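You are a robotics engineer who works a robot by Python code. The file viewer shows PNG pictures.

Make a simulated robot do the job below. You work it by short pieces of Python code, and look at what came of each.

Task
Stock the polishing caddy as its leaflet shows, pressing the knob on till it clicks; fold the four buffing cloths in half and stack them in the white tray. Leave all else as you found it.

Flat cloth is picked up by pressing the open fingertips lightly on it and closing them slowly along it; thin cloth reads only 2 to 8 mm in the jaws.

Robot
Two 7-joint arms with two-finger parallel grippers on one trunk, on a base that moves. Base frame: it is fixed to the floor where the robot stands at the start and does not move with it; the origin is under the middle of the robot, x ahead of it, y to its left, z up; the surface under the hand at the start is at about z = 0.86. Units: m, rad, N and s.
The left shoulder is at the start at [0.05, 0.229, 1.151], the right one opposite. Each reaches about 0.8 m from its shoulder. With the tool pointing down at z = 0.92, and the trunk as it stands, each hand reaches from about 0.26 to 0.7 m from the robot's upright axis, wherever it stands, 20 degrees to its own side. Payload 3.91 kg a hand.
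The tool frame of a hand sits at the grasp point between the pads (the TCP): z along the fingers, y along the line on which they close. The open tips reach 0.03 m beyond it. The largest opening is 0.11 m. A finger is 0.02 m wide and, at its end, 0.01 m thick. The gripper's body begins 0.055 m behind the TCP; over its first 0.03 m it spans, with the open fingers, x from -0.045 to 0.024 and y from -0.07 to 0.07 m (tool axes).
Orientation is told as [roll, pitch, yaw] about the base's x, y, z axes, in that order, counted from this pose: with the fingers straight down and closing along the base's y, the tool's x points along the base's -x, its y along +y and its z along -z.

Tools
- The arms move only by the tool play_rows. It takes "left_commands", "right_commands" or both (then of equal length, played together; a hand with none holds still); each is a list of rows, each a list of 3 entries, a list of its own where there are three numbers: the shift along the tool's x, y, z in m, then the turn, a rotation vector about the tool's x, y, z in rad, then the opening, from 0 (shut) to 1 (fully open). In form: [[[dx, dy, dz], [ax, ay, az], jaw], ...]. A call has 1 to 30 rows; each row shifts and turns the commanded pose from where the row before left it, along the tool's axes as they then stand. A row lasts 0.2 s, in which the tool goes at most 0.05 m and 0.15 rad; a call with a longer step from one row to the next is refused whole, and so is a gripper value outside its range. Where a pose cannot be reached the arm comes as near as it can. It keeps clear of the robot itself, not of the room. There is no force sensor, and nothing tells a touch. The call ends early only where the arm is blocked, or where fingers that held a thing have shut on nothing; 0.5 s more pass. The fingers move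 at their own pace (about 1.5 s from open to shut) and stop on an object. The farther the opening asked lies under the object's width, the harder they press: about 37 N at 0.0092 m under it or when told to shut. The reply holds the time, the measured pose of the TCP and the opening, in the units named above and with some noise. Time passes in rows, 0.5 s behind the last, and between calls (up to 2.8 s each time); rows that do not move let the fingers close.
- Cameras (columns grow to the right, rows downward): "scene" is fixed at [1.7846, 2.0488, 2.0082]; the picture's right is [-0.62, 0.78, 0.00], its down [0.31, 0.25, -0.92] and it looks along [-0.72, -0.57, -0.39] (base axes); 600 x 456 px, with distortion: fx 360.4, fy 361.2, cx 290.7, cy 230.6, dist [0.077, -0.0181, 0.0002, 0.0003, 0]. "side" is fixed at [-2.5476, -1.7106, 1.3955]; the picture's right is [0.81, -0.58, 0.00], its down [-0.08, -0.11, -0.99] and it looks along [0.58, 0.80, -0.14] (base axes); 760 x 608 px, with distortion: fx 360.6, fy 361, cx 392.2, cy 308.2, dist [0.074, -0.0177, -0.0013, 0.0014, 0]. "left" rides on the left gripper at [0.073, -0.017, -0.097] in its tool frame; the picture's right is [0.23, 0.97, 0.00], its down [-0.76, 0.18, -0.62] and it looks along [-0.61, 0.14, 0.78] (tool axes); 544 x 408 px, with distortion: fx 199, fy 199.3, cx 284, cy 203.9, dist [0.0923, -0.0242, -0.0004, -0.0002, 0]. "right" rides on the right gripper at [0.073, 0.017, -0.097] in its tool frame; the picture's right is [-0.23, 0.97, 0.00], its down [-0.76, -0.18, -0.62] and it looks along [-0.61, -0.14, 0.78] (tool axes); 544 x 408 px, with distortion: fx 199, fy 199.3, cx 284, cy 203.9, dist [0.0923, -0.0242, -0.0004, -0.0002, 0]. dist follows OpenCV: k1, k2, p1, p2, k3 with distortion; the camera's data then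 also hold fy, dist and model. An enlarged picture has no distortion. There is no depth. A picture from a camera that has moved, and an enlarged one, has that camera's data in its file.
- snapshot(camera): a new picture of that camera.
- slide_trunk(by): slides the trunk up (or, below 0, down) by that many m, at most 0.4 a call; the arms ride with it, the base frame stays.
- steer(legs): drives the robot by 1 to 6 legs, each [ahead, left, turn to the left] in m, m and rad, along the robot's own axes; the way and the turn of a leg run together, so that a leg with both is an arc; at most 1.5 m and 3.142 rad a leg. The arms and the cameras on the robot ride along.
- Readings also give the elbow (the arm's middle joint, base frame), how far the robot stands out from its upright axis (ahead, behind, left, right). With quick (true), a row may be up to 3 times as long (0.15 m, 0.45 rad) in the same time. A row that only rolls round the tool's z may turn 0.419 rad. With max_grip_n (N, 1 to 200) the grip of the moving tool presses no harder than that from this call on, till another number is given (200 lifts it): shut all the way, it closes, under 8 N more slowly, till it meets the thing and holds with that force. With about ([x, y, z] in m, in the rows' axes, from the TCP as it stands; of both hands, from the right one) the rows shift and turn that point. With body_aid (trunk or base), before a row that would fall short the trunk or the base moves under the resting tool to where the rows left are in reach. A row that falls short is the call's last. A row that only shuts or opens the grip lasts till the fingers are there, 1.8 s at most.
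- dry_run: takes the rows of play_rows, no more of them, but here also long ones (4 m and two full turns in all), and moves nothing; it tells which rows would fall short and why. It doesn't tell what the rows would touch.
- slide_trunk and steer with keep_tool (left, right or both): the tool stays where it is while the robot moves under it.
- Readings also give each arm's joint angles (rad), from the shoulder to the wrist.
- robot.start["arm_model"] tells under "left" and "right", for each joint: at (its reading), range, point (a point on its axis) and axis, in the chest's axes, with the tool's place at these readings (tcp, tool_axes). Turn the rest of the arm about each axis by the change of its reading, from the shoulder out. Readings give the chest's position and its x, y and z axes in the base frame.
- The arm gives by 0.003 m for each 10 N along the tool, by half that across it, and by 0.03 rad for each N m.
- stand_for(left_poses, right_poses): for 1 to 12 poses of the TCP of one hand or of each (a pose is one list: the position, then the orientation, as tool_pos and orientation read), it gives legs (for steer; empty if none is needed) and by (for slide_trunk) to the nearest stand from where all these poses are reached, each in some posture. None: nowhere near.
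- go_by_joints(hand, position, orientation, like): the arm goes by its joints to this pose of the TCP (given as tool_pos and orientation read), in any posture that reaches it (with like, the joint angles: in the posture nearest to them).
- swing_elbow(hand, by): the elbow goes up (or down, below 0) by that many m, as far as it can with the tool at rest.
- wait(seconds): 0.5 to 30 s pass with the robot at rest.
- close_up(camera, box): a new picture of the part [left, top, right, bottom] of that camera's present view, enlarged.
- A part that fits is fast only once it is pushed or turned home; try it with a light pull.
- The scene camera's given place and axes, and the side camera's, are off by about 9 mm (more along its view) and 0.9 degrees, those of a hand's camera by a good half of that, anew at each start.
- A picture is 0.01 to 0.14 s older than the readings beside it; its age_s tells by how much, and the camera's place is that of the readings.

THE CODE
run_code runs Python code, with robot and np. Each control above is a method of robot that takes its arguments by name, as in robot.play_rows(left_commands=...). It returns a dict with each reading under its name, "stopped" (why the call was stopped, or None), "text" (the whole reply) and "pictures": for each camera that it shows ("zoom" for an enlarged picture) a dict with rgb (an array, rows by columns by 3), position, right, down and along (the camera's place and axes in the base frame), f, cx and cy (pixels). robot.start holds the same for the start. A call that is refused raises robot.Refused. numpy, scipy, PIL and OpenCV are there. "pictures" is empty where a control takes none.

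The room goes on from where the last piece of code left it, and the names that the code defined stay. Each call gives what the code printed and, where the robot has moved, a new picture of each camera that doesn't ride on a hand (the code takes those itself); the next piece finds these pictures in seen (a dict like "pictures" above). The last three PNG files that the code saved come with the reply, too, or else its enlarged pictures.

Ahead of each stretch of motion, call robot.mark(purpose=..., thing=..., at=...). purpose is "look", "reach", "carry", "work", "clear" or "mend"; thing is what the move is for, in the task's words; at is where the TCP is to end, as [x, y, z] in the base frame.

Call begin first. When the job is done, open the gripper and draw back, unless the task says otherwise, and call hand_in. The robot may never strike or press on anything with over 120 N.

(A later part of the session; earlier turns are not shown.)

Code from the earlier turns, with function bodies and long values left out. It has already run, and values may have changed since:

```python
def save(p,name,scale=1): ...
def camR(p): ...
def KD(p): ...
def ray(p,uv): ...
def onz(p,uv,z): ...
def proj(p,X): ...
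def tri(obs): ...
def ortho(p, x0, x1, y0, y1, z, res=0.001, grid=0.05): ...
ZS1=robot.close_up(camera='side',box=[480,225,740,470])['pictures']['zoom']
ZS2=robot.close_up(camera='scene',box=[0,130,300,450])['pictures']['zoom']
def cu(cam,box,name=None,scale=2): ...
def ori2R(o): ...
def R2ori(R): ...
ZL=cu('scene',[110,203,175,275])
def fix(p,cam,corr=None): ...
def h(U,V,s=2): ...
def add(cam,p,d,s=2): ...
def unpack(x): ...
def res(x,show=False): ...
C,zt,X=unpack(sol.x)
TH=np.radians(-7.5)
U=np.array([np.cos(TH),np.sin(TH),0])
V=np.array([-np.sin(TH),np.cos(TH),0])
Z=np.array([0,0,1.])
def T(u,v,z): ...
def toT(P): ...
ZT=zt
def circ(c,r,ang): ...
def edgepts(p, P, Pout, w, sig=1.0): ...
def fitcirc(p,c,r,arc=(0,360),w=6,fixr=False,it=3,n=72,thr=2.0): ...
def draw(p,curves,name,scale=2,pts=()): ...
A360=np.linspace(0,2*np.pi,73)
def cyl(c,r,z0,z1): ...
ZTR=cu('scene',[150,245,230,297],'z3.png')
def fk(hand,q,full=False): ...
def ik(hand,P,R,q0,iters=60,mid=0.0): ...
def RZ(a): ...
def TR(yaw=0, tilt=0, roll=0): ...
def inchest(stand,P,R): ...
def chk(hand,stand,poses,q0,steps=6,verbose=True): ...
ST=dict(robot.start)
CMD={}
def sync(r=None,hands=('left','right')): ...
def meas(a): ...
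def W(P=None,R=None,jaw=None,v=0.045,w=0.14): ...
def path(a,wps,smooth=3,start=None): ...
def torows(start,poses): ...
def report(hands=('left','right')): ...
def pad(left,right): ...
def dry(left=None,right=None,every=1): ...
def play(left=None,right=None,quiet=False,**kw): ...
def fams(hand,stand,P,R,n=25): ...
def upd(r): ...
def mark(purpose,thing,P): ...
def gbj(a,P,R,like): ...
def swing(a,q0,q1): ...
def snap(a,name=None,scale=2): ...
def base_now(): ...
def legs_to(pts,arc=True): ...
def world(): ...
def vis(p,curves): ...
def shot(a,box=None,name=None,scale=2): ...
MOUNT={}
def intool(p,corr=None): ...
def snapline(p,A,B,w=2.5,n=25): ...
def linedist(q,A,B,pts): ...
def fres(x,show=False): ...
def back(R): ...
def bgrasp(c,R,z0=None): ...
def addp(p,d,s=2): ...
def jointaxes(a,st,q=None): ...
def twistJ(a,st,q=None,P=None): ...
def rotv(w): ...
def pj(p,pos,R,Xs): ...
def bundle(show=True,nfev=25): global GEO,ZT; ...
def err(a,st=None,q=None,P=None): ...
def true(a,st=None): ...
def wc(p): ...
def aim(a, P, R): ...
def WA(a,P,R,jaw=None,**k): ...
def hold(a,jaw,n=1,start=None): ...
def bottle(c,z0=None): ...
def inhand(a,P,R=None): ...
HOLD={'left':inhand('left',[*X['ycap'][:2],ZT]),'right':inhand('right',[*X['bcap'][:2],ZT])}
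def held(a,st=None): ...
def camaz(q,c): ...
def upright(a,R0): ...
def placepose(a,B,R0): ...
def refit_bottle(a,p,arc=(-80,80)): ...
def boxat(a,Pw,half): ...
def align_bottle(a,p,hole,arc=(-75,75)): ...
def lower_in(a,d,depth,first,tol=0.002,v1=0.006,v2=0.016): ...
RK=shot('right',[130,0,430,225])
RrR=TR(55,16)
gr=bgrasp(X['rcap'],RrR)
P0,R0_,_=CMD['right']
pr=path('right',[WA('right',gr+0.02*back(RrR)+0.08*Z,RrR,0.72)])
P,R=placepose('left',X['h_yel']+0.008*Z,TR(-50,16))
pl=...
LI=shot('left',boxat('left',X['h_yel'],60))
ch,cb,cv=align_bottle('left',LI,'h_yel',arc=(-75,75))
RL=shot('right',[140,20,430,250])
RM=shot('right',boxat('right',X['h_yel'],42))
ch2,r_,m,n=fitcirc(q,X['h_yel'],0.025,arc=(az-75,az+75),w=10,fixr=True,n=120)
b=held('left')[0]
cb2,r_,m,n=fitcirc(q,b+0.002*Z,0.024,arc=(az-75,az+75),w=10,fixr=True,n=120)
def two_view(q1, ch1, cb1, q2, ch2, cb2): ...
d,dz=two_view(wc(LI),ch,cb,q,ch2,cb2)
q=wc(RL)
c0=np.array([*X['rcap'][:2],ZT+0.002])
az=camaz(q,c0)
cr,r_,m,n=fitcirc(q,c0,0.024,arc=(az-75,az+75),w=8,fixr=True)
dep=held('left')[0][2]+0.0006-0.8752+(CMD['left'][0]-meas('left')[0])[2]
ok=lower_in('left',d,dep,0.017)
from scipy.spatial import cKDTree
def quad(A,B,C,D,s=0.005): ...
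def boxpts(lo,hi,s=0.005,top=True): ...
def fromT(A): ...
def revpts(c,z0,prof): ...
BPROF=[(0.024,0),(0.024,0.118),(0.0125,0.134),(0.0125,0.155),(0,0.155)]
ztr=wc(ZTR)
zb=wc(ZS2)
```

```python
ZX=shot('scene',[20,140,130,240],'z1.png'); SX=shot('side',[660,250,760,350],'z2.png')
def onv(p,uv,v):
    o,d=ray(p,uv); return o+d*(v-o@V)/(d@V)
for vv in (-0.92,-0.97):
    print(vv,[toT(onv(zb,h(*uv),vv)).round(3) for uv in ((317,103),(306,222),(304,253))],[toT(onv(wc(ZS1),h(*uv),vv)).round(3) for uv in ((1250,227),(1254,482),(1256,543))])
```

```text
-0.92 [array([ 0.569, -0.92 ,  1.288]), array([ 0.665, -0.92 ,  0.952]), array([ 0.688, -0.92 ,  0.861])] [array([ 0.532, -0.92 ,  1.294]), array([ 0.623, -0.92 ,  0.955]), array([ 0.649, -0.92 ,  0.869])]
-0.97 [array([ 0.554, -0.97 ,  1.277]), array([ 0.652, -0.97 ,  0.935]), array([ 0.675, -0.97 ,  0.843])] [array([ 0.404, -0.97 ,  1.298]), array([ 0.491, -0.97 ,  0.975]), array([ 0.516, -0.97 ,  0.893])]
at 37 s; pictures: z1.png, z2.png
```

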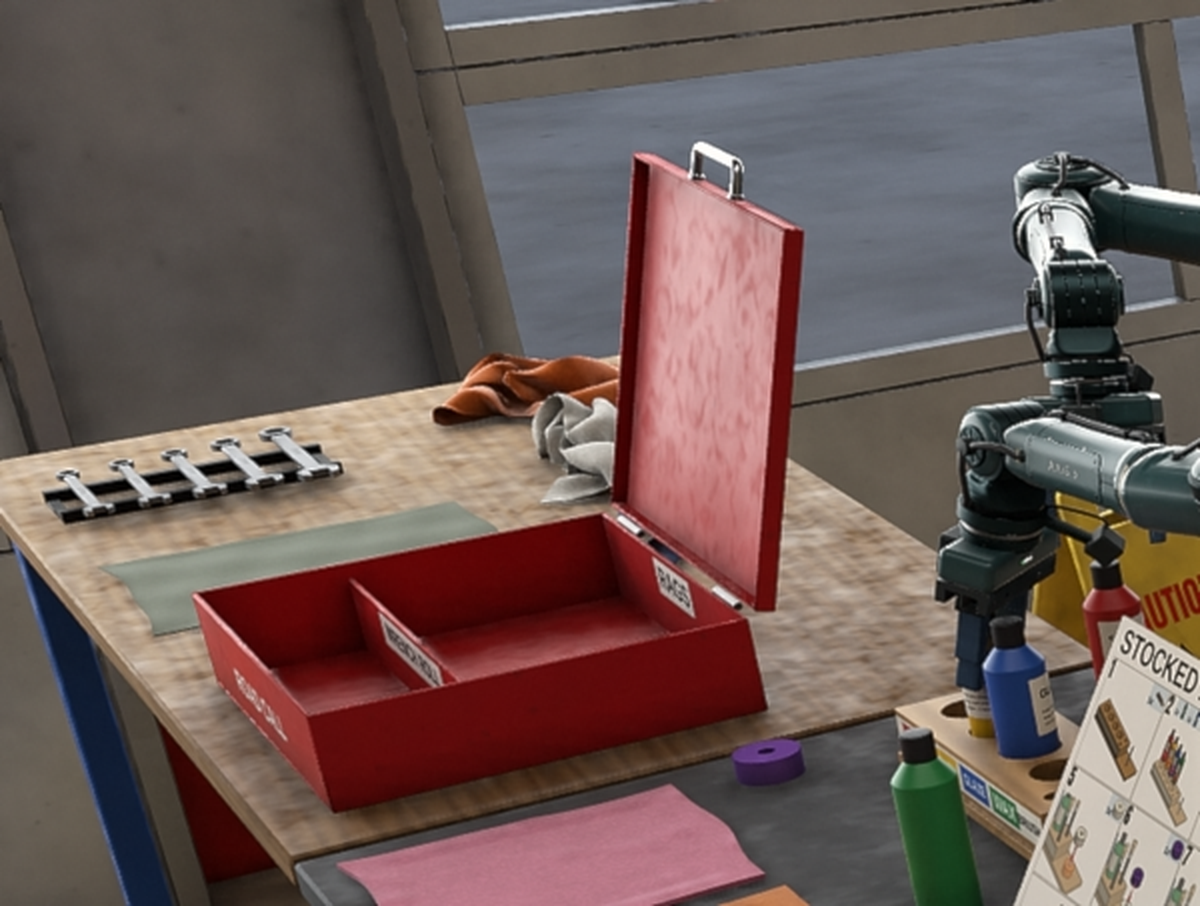

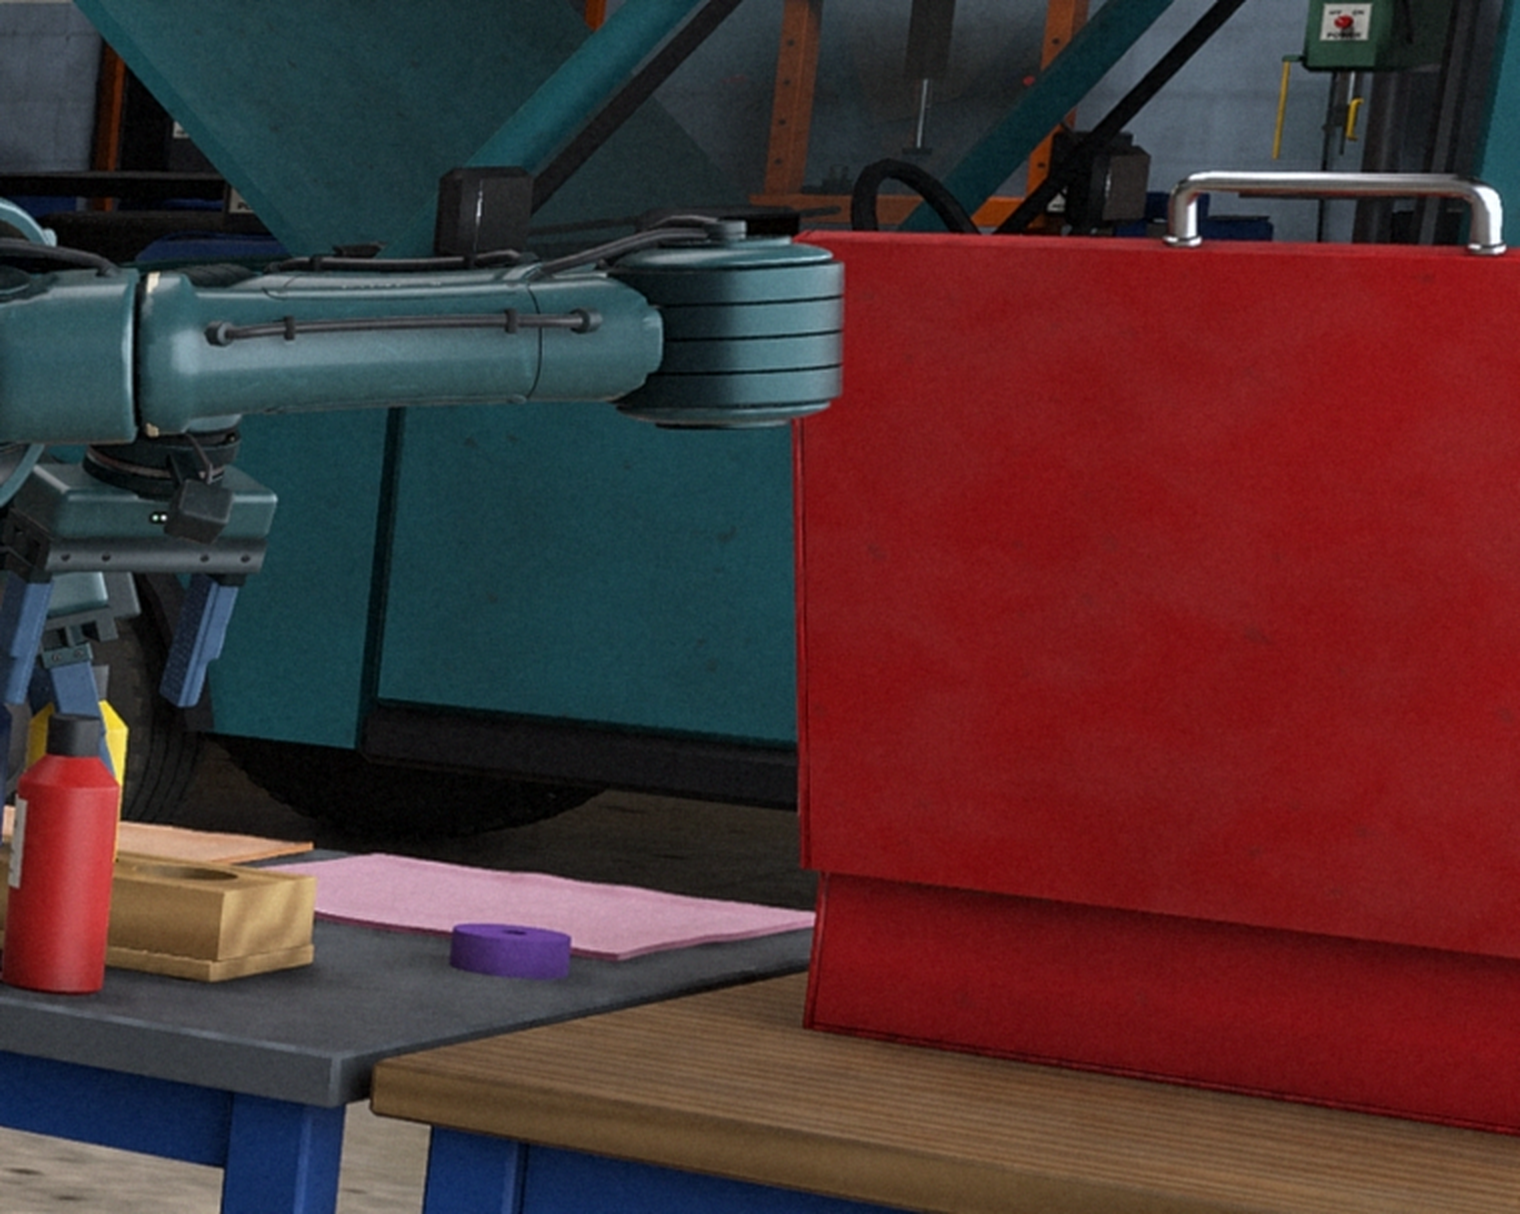

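```python
OB={}
def setob(n,P): OB[n]=cKDTree(P)
setob('leaflet',fromT(np.vstack([quad((0.609,0.226,1.127),(0.613,-0.192,1.127),(0.761,-0.196,ZT),(0.759,0.224,ZT))]+[quad((0.575,v,ZT),(0.755,v,ZT),(0.64,v,1.07),(0.64,v,1.07)) for v in (0.145,-0.11)])))
def traypts():
    c=[(0.435,0.544),(0.755,0.563),(0.763,0.364),(0.447,0.346)]
    return fromT(np.vstack([quad((*c[i],ZT),(*c[(i+1)%4],ZT),(*c[(i+1)%4],0.939),(*c[i],0.939),0.004) for i in range(4)]))
setob('tray',traypts())
setob('toolbox',fromT(np.vstack([boxpts((0.685,-1.4,ZT),(1.045,-0.9,0.95),0.008,False),quad((0.67,-0.9,0.955),(0.67,-1.4,0.955),(0.57,-1.4,1.29),(0.57,-0.9,1.29),0.008)])))
setob('caddy',np.vstack([fromT(boxpts((0.54,-0.685,ZT),(0.642,-0.366,0.915))),fromT(boxpts((0.535,-0.69,ZT),(0.646,-0.225,0.875))),revpts(X['sp_top'],0.875,[(0.005,0),(0.005,0.075),(0.003,0.085)])]))
setob('blue',revpts(X['h_blu'],0.875,BPROF)); setob('yellow',revpts(X['h_yel'],0.875,BPROF)); setob('red',revpts(X['rcap'],ZT,BPROF)); setob('green',revpts(X['gcap'],ZT,BPROF))
PPROF=[(0.027,0),(0.027,0.022),(0,0.022)]
for k in ('white','purple','orange'): setob(k,revpts(X[k],ZT,PPROF))
setob('knob',revpts(X['knob'],ZT,[(0.013,0),(0.013,0.022),(0,0.022)]))
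BODY=np.vstack([boxpts((-0.015,-0.07,-0.075),(0.015,0.07,-0.05),0.008),boxpts((-0.026,-0.062,-0.105),(0.026,0.062,-0.075),0.008),boxpts((-0.045,-0.018,-0.105),(-0.015,0.018,-0.055),0.008)])
def fingerpts(gap):
    g=gap/2; F=np.vstack([boxpts((-0.01,g,0.005),(0.01,g+0.0105,0.03),0.005),boxpts((-0.01,g,-0.05),(0.01,g+0.016,0.005),0.005)])
    return np.vstack([F,F*[1,-1,1]])
def parts(a,P,R,gap,q=None,stand=None):
    out={'fingers':(P+fingerpts(gap)@R.T,0),'body':(P+BODY@R.T,0),'camera':(P+np.array([MOUNT[a][0]+[0.005,0,-0.006]])@R.T,0.023),'wrist':(P+np.outer(np.linspace(-0.14,-0.19,5),R[:,2]),0.045)}
    if q is not None:
        Rc=RZ(TH+np.radians(stand[2])); pts=fk(a,q,True)[2]@Rc.T+T(stand[0],stand[1],stand[3]); s=np.linspace(0,1,25)[:,None]
        out['forearm']=(pts[3]*(1-s)+pts[5]*s,0.042); out['upper']=(pts[1]*(1-s)+pts[3]*s,0.058)
    return out
def stand_now():
    c=toT(ST['chest position']); return (c[0],c[1],np.degrees(base_now()[1]-TH),c[2])
def clear(a,poses,skip=(),stand=None,q0=None,extra=None,lim=0.04,show=True):
    stand=stand or stand_now(); q=np.array(ST[a+'_joint angles'] if q0 is None else q0,float); best={}; worst=(0,9)
    for i,(P,R,j) in enumerate(poses):
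        q,e,mg,el=ik(a,*inchest(stand,P,R),q,iters=12); worst=(max(worst[0],e),min(worst[1],mg))
        pp=parts(a,P,R,max(j*0.11,extra[1] if extra else 0),q,stand)
        if extra: pp['load']=(P+extra[0]@R.T,0)
        for k,(pts,r) in pp.items():
            for n,t in OB.items():
                if n in skip: continue
                d=t.query(pts,distance_upper_bound=0.2)[0].min()-r
                if d<best.get((k,n),(lim,))[0]: best[(k,n)]=(d,i)
            t_=toT(pts); m=(t_[:,0]>0.39)&(t_[:,0]<1.1)&(t_[:,1]<0.6)
            if m.any():
                d=pts[m,2].min()-r-ZT
                if d<best.get((k,'table'),(lim,))[0]: best[(k,'table')]=(d,i)
    if show: print(a,'ik err %.4f margin %.2f'%worst,'q',q.round(2),'|',', '.join('%s-%s %.0fmm@%d'%(k[0],k[1],v[0]*1000,v[1]) for k,v in sorted(best.items(),key=lambda x:x[1][0])))
    return q
P0,R0_,_=CMD['left']
RgL=TR(-40,16); gg=bgrasp(X['gcap'],RgL)
pl0=hold('left',0.58,1)
pl1=path('left',[W(P0+0.04*Z+0.004*back(R0_),jaw=0.58,v=0.03),W(P0+0.09*Z+0.012*back(R0_),jaw=0.58),WA('left',T(0.66,-0.43,1.085),RgL,0.72),WA('left',gg+0.02*back(RgL)+0.08*Z,RgL,0.72)],start=pl0[-1])
pl2=path('left',[WA('left',gg,RgL,0.62,v=0.03)],start=pl1[-1])
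clear('left',pl0+pl1+pl2)
gr=bgrasp(X['rcap'],RrR)
pr=path('right',[WA('right',gr+0.03*Z+0.003*back(RrR),RrR,0.62,v=0.03),WA('right',gr,RrR,v=0.02)],smooth=2)
clear('right',pr); dry(pl0+pl1+pl2,hold('right',0.72,3)+pr)
```

```text
left ik err 0.0000 margin 0.50 q [ 1.4   0.49 -1.5   1.2   1.44 -1.22  0.03] | fingers-yellow 3mm@0, fingers-green 5mm@18, body-blue 6mm@0, fingers-blue 9mm@0, body-green 11mm@18, body-yellow 12mm@0, forearm-leaflet 24mm@18
right ik err 0.0000 margin 0.09 q [ 1.46  1.06 -1.74  2.36  1.25 -1.16  0.38] | fingers-red 9mm@4, body-red 11mm@5
DRY 19 every row is in reach
at 37 s; pictures: scene, side
```

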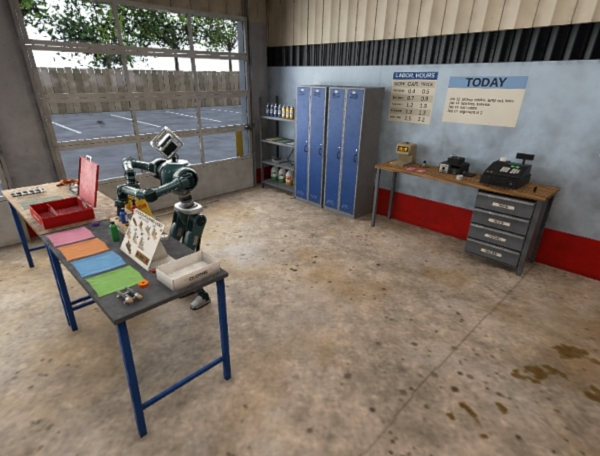

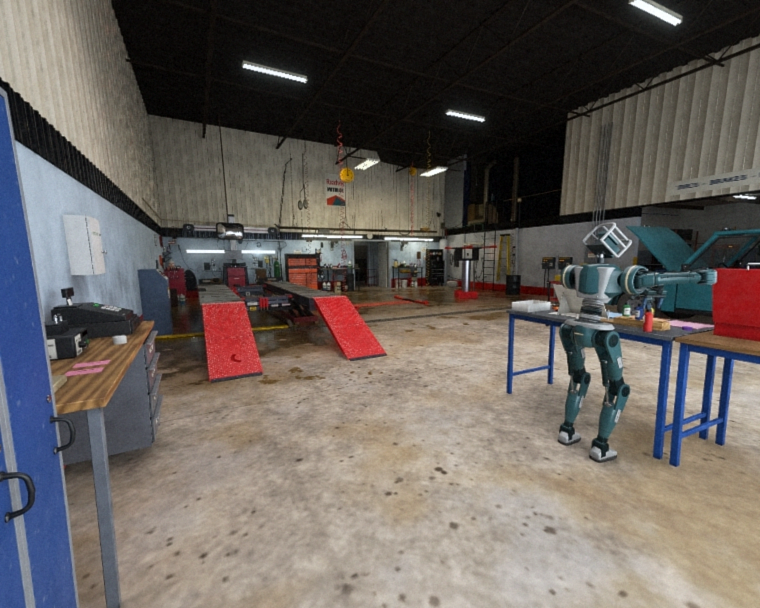

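```python
P0,R0_,_=CMD['left']
mark('clear','yellow bottle',P0+0.09*Z)
play(left=hold('left',0.58,1)+path('left',[W(P0+0.04*Z+0.004*back(R0_),jaw=0.58,v=0.03),W(P0+0.085*Z+0.012*back(R0_),jaw=0.58)],smooth=2),quiet=True)
pl=path('left',[WA('left',T(0.66,-0.43,1.085),RgL,0.72),WA('left',gg+0.02*back(RgL)+0.08*Z,RgL,0.72)])
mark('reach','red and green bottles',gr)
n=max(0,len(pl)-len(pr)-1)
play(pl,hold('right',0.72,n)+pr+hold('right',0.62,1,pr[-1])+hold('right',0.3,1,pr[-1]))
HOLD['right']=inhand('right',[*X['rcap'][:2],ZT])
RN=shot('right',[170,10,400,250]); bn,ax,c=refit_bottle('right',RN); draw(wc(RN),bottle(c),'z1.png')
LJ=shot('left',[140,20,430,250]); q=wc(LJ); c0=np.array([*X['gcap'][:2],ZT+0.002]); az=camaz(q,c0)
cg,r_,m,n=fitcirc(q,c0,0.024,arc=(az-75,az+75),w=8,fixr=True); print(toT(cg),toT(cg-c0)*1000); draw(q,bottle(cg),'z2.png')
ZY=shot('scene',[85,180,165,245],'z3.png')
```

```text
left uvz [ 0.7095 -0.3344  1.0581] off cmd mm [-0.3  0.3 -0.5] rot [-0.0012 -0.0031 -0.0044] gap 0.0793 q [ 1.46  0.56 -1.35  1.33  1.44 -1.42  0.06] elbow [ 0.44 -0.11  1.2 ]
right uvz [ 0.4531 -0.648   0.9767] off cmd mm [-0.1 -0.3 -0.1] rot [-0.0012 -0.0001  0.0034] gap 0.0473 q [ 1.54  1.05 -1.83  2.36  1.26 -1.12  0.39] elbow [ 0.33 -0.97  1.22]
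t 41.6 base [ 0.1155 -0.4815] hd -0.6 chest [ 0.116  -0.4803  1.2298]
bottle bottom moved mm [0.16 0.49 0.  ] 53
[ 0.7289 -0.3462  0.8634] [-1.1272 -0.3129  0.    ]
at 42 s; pictures: scene, side, z1.png, z2.png, z3.png
```

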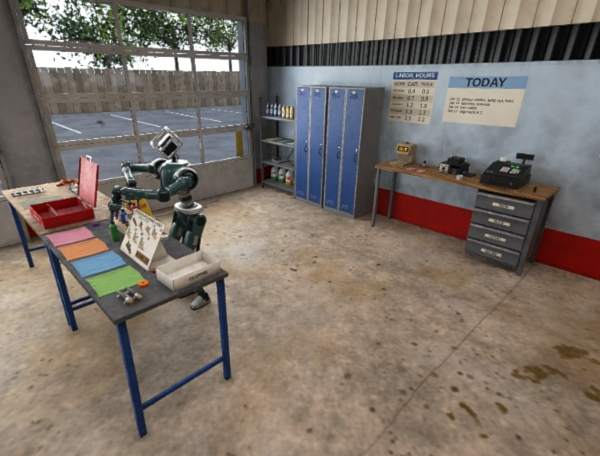

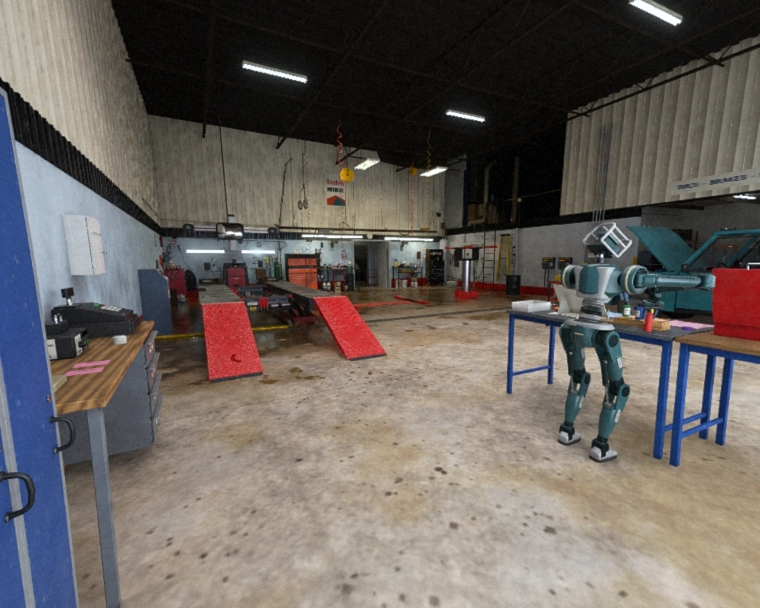

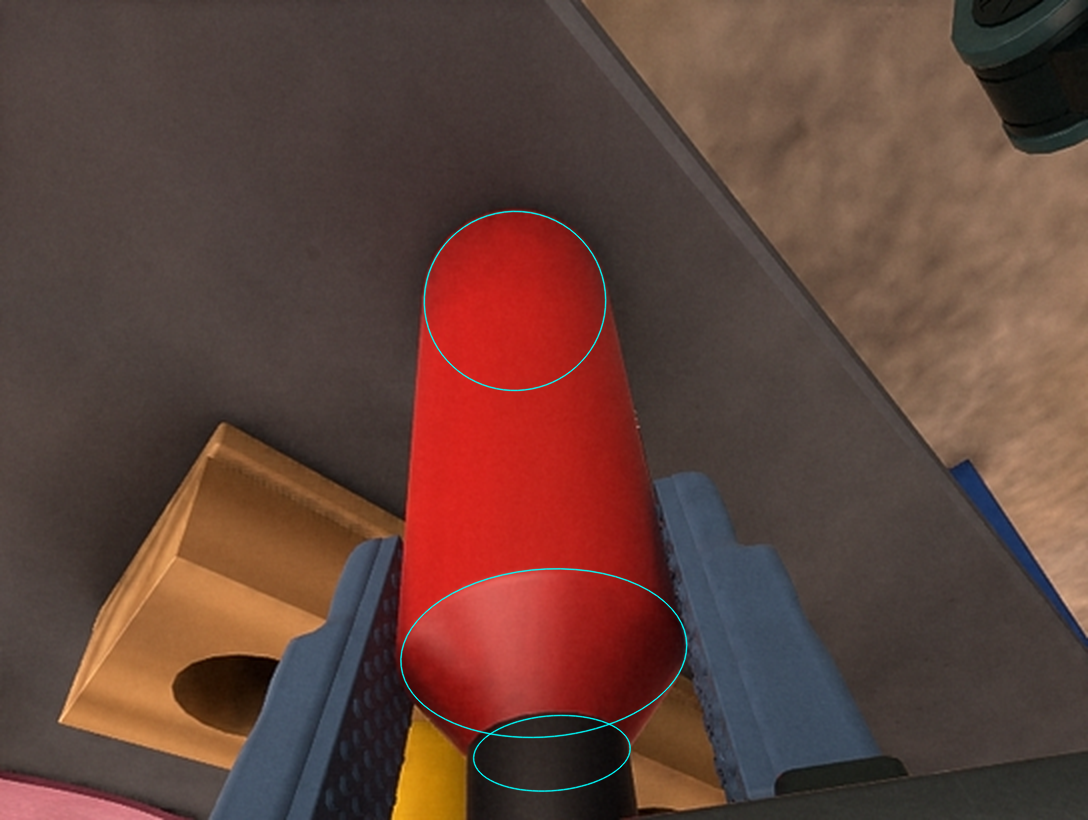

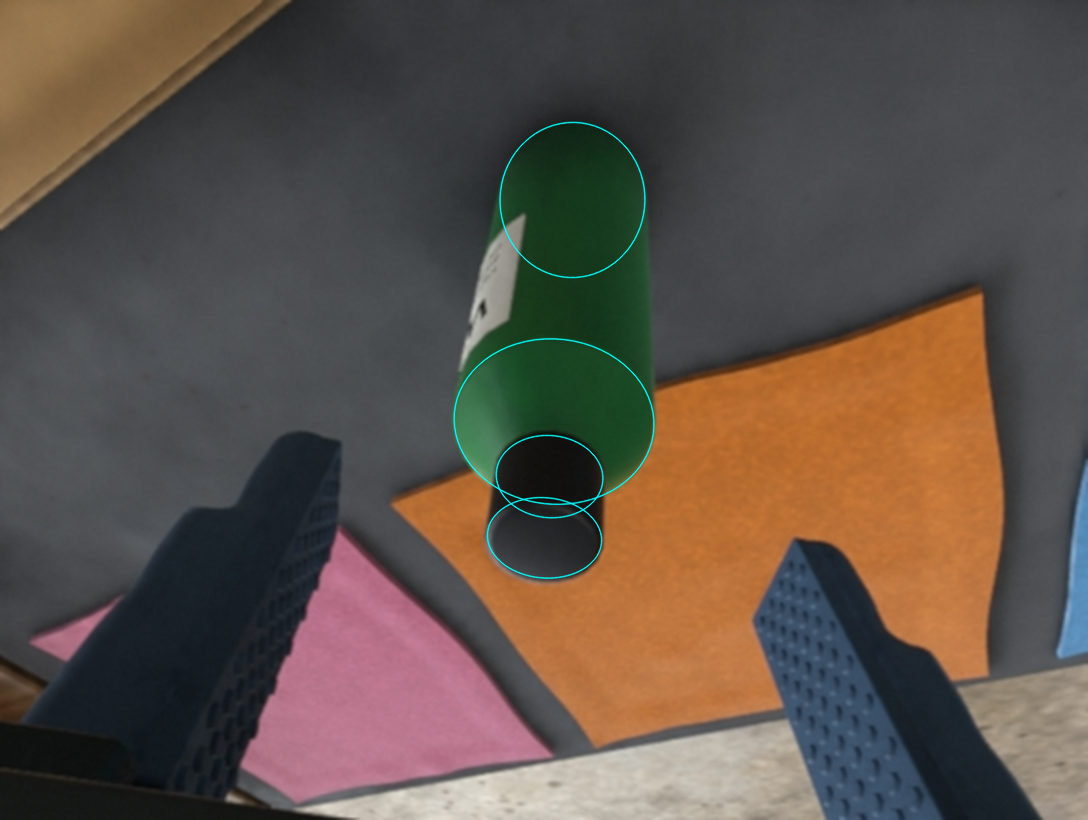

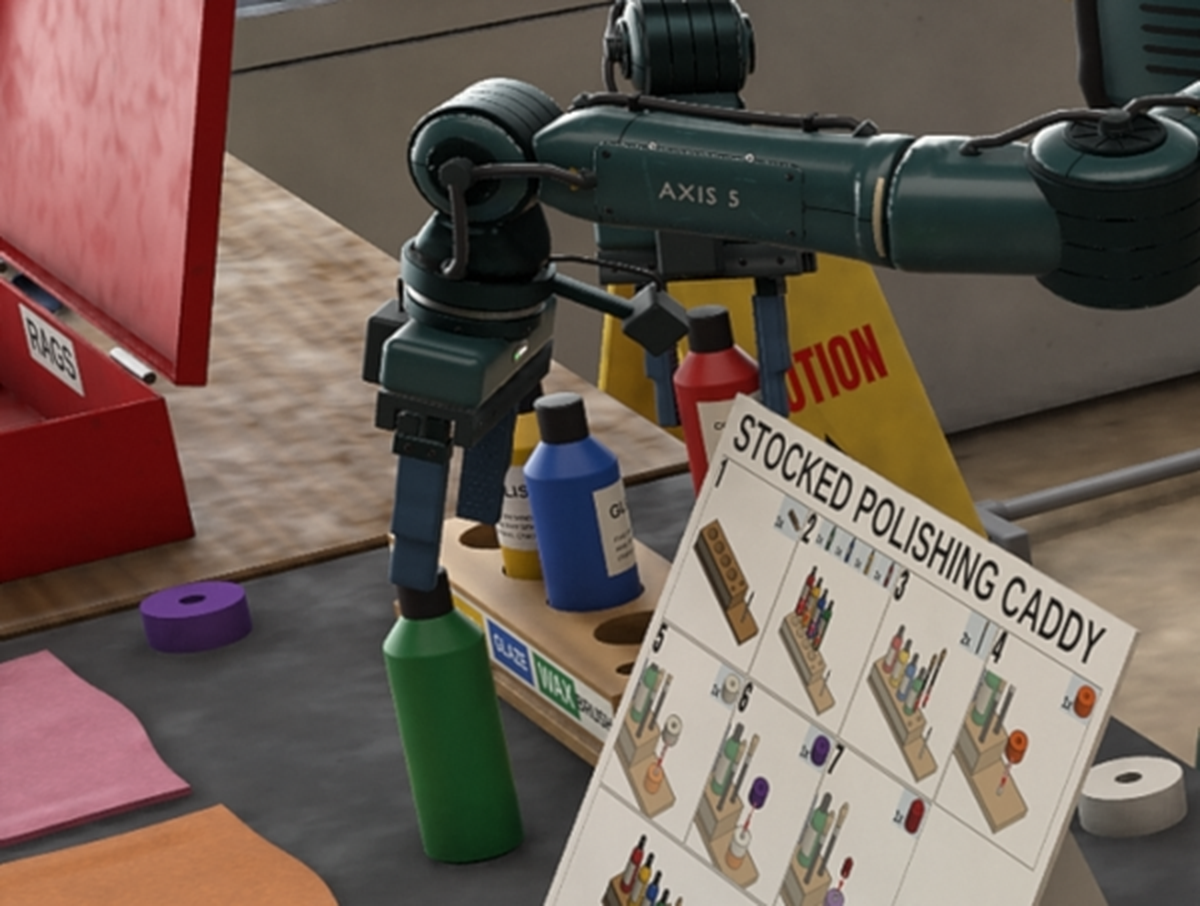

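```python
HOLD['right']=(bn,HOLD['right'][1]); del OB['red']
X['gcap'][:2]=cg[:2]; gg=bgrasp(X['gcap'],RgL)
def loadpts(a,prof):
    b,ax=HOLD[a]; P=revpts([0,0],0,prof); w=np.cross(Z,ax); Rr=rotv(w/np.linalg.norm(w)*np.arccos(np.clip(ax@Z,-1,1)))
    return b+P@Rr.T
P,R=placepose('right',X['h_red']+T(-0.0008,0.0003,0.008),TR(55,16))
pr=path('right',[W(CMD['right'][0]+0.05*Z,v=0.035),W(T(0.49,-0.652,1.056)),WA('right',P+0.014*Z-0.012*U,R,v=0.035),WA('right',P,R,v=0.02)])
pl=path('left',[WA('left',gg+0.03*Z+0.003*back(RgL),RgL,0.62,v=0.03),WA('left',gg,RgL,v=0.02)],smooth=2)
pl=pl+hold('left',0.62,1,pl[-1])+hold('left',0.3,3,pl[-1])
clear('right',pr,extra=(loadpts('right',BPROF),0.048)); clear('left',pl,skip=['green']); dry(pl,pr)
mark('carry','red bottle',P-0.048*Z)
play(pl,pr)
HOLD['left']=inhand('left',[*X['gcap'][:2],ZT])
LK=shot('left',[170,10,400,250]); bn,ax,c=refit_bottle('left',LK); draw(wc(LK),bottle(c),'z1.png')
RO=shot('right',boxat('right',X['h_red'],60))
ch,cb,cv=align_bottle('right',RO,'h_red'); draw(wc(RO),cv,'z2.png')
```

```text
right ik err 0.0000 margin 0.14 q [ 1.58  0.85 -1.61  1.87  1.56 -1.26  0.05] | load-table 6mm@0, load-caddy 6mm@8, load-yellow 15mm@8, fingers-yellow 25mm@8
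left ik err 0.0000 margin 0.61 q [ 1.35  0.48 -1.42  1.21  1.38 -1.26  0.02] | forearm-leaflet 22mm@9
DRY 10 every row is in reach
left uvz [ 0.7244 -0.3479  0.9783] off cmd mm [ 0.2  0.1 -0.5] rot [-0.0008 -0.0008 -0.0048] gap 0.047 q [ 1.35  0.48 -1.42  1.21  1.38 -1.26  0.02] elbow [ 0.45 -0.13  1.17]
right uvz [ 0.5867 -0.645   1.037 ] off cmd mm [ 0.2  0.2 -0.5] rot [0.0007 0.0023 0.0036] gap 0.0473 q [ 1.66  0.84 -1.72  1.87  1.6  -1.2   0.05] elbow [ 0.38 -0.93  1.25]
t 44.0 base [ 0.1155 -0.4815] hd -0.6 chest [ 0.1165 -0.4803  1.2294]
bottle bottom moved mm [-0.21  0.52  0.  ] 53
hole [ 0.5915 -0.642   0.9149] 50 vs model [-0.4284 -1.2959  0.    ] bottle [ 0.5911 -0.6402  0.9245] 50 vs model [ 0.0923 -0.0216  2.    ] d mm [ 0.3485 -1.7641 -9.5213]
at 44 s; pictures: scene, side, z1.png, z2.png
```

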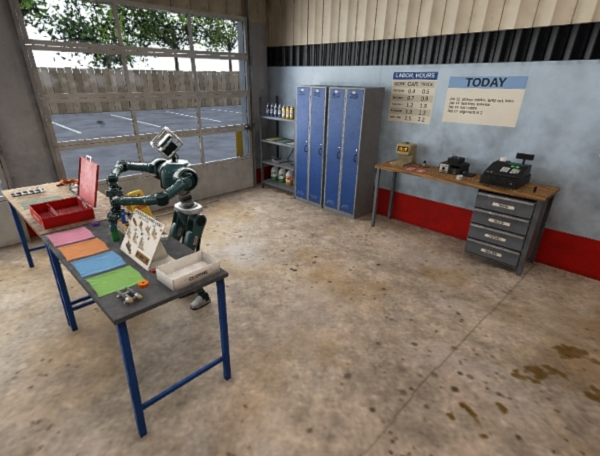

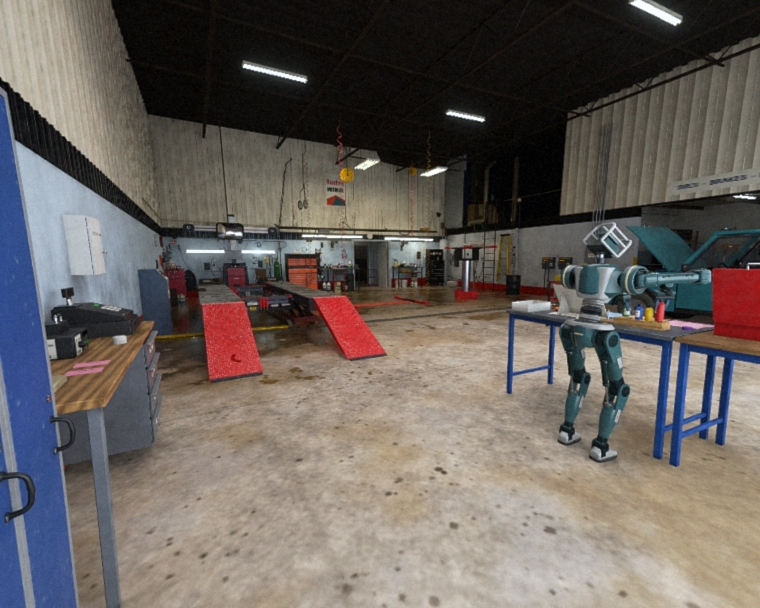

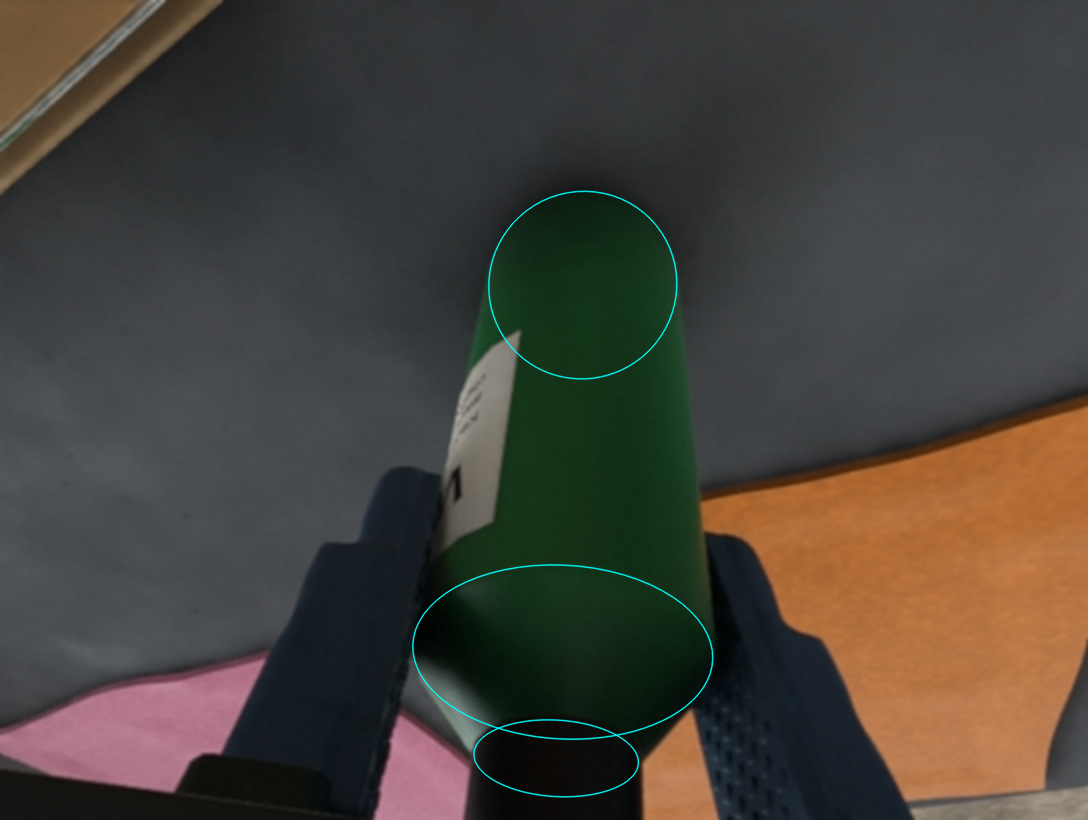

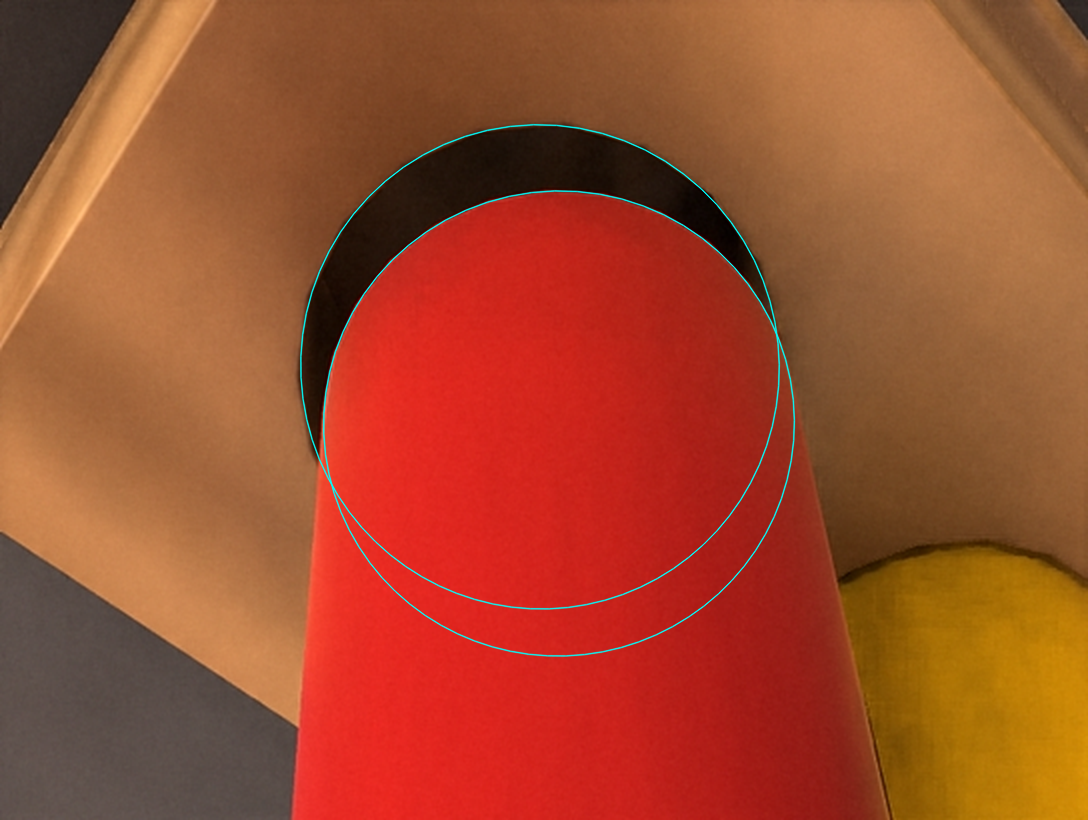

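```python
HOLD['left']=(bn,HOLD['left'][1]); del OB['green']
dep=held('right')[0][2]-0.8752+(CMD['right'][0]-meas('right')[0])[2]
mark('carry','red bottle',CMD['right'][0]-dep*Z)
ok=lower_in('right',ch-cb,dep,0.017); print(ok,toT(held('right')[0]))
setob('red',revpts(X['h_red'],0.875,BPROF))
def rel(a,b,z,stand=None):
    s=stand or stand_now(); return T(s[0],s[1],z)+RZ(TH+np.radians(s[2]))@np.array([a,b,0])
P0,R0_,_=CMD['right']
pr0=hold('right',0.6,1)
pr1=path('right',[W(P0+0.025*Z+0.012*back(R0_),jaw=0.6,v=0.03),W(P0+0.085*Z+0.03*back(R0_),jaw=0.6),W(rel(0.42,-0.2,1.10),TR(100,0),0.35),W(rel(0.40,-0.15,1.10),TR(160,-32),0.35)],start=pr0[-1])
qRb=clear('right',pr0+pr1)
P,R=placepose('left',X['h_grn']+T(-0.001,0.001,0.008),TR(-55,16))
pl=path('left',[W(CMD['left'][0]+0.05*Z,v=0.035),W(T(0.69,-0.37,1.057)),WA('left',P+0.014*Z+0.012*U+0.008*V,R,v=0.035),WA('left',P,R,v=0.02)])
clear('left',pl,extra=(loadpts('left',BPROF),0.048)); dry(hold('left',0.3,4)+pl,pr0+pr1)
st3=(0.72,0.92,-70,1.23)
chk('right',st3,[(T(0.93,0.50,1.02),TR(90,-35)),(T(0.93,0.465,0.905),TR(90,-35))],qRb)
chk('left',st3,[(rel(0.42,0.2,1.1,st3),TR(-70-100,0)),(rel(0.42,0.2,1.1,st3),TR(-70-170,-30)),(T(0.98,0.50,1.02),TR(90,-35)),(T(0.98,0.465,0.905),TR(90,-35))],ST['left_joint angles'])
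```

```text
right uvz [ 0.5876 -0.6469  1.0203] off cmd mm [ 0.6 -0.  -0.2] rot [0.0007 0.0023 0.0016] gap 0.0473 q [ 1.63  0.84 -1.73  1.86  1.57 -1.17  0.04] elbow [ 0.38 -0.93  1.24]
t 45.1 base [ 0.1155 -0.4815] hd -0.6 chest [ 0.1165 -0.4804  1.2294]
right uvz [ 0.5871 -0.6467  0.9904] off cmd mm [0.2 0.2 0.7] rot [-0.0004  0.0007  0.003 ] gap 0.0473 q [ 1.57  0.84 -1.75  1.85  1.52 -1.12  0.05] elbow [ 0.38 -0.93  1.23]
t 46.2 base [ 0.1155 -0.4815] hd -0.6 chest [ 0.1164 -0.4803  1.2294]
True [ 0.5918 -0.642   0.8758]
right ik err 0.0000 margin 0.19 q [ 1.98  0.68 -1.86  2.32  1.26 -1.55 -1.17] | fingers-red 8mm@2, body-red 10mm@0, fingers-yellow 18mm@0, body-yellow 34mm@0
left ik err 0.0000 margin 0.61 q [ 1.48  0.5  -1.48  1.77  1.43 -1.36  0.31] | load-table 9mm@0, load-caddy 9mm@10, load-blue 15mm@10, fingers-blue 25mm@10, forearm-leaflet 25mm@0
DRY 21 every row is in reach
right [0.93 0.5  1.02] err 0.0000 margin 0.35 [ 1.71 -0.05 -1.88  1.61  1.15 -1.52 -1.07] elbow [0.66 0.52 1.27]
right [0.93  0.465 0.905] err 0.0000 margin 0.38 [ 1.34 -0.02 -1.85  1.39  0.79 -1.46 -1.19] elbow [0.65 0.52 1.15]
left [1.052 0.594 1.1  ] err 0.0000 margin 0.39 [ 1.78  0.87 -1.63  1.95  1.73 -1.61 -0.67] elbow [1.24 0.83 1.27]
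left [1.052 0.594 1.1  ] err 0.0000 margin 0.20 [ 1.87  0.95 -1.76  2.31  1.21 -1.48 -1.58] elbow [1.24 0.86 1.28]
left [0.98 0.5  1.02] err 0.0000 margin 0.45 [ 1.55  0.73 -1.73  2.06  0.91 -1.13 -1.98] elbow [1.22 0.79 1.22]
left [0.98  0.465 0.905] err 0.0000 margin 0.73 [ 1.25  0.61 -1.72  1.78  0.67 -0.97 -2.01] elbow [1.19 0.77 1.14]
at 46 s; pictures: scene, side
```

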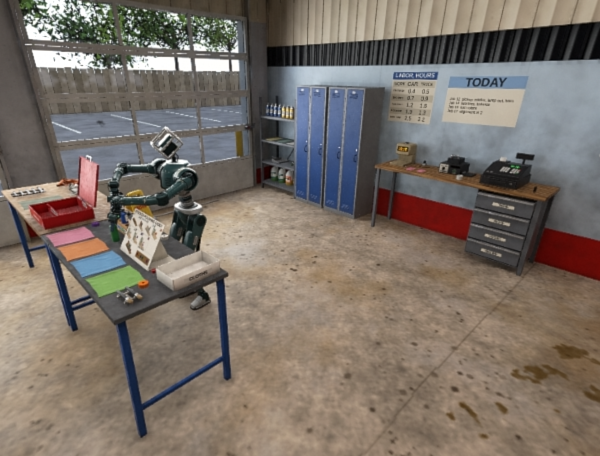

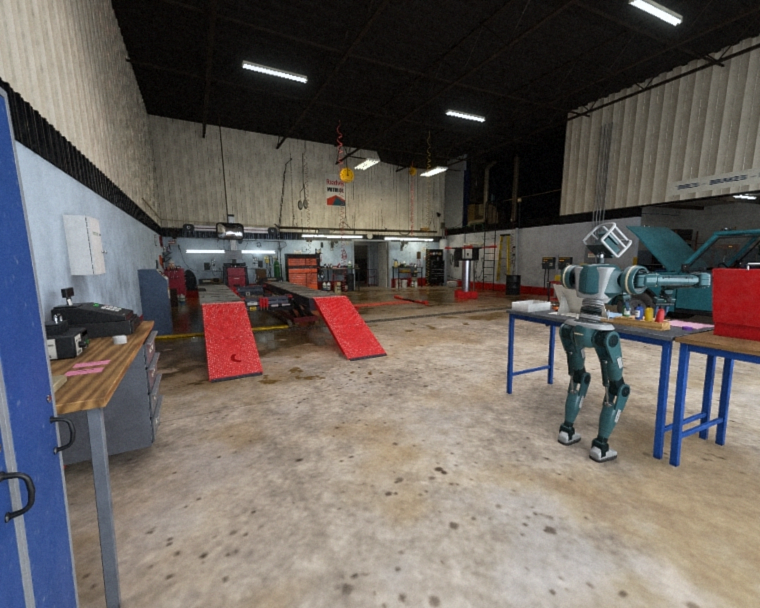

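```python
mark('clear','red bottle',pr1[-1][0])
play(right=pr0+pr1[:4],quiet=True)
mark('carry','green bottle',P-0.048*Z)
play(pl,pr1[4:])
LL=shot('left',boxat('left',X['h_grn'],60))
ch,cb,cv=align_bottle('left',LL,'h_grn'); draw(wc(LL),cv,'z1.png')
RP=shot('right',None,'z2.png')
LM=shot('left',[120,0,440,240],'z3.png')
```

```text
left uvz [ 0.5872 -0.4464  1.0393] off cmd mm [ 0.1  0.6 -0.1] rot [ 0.0013 -0.0033 -0.001 ] gap 0.047 q [ 1.42  0.5  -1.41  1.77  1.38 -1.41  0.3 ] elbow [ 0.45 -0.12  1.19]
right uvz [ 0.5143 -0.6348  1.0996] off cmd mm [-0.5 -0.3 -0.4] rot [ 0.0014 -0.001   0.0024] gap 0.0383 q [ 1.9   0.7  -1.78  2.32  1.23 -1.61 -1.19] elbow [ 0.4  -0.9   1.31]
t 51.5 base [ 0.1155 -0.4815] hd -0.6 chest [ 0.1166 -0.4805  1.2296]
hole [ 0.5906 -0.4483  0.9149] 50 vs model [-2.4769 -0.2311  0.    ] bottle [ 0.5925 -0.4468  0.9248] 50 vs model [-0.1248 -0.4965  2.    ] d mm [-1.8373 -1.4398 -9.8963]
at 51 s; pictures: scene, side, z1.png, z2.png, z3.png
```

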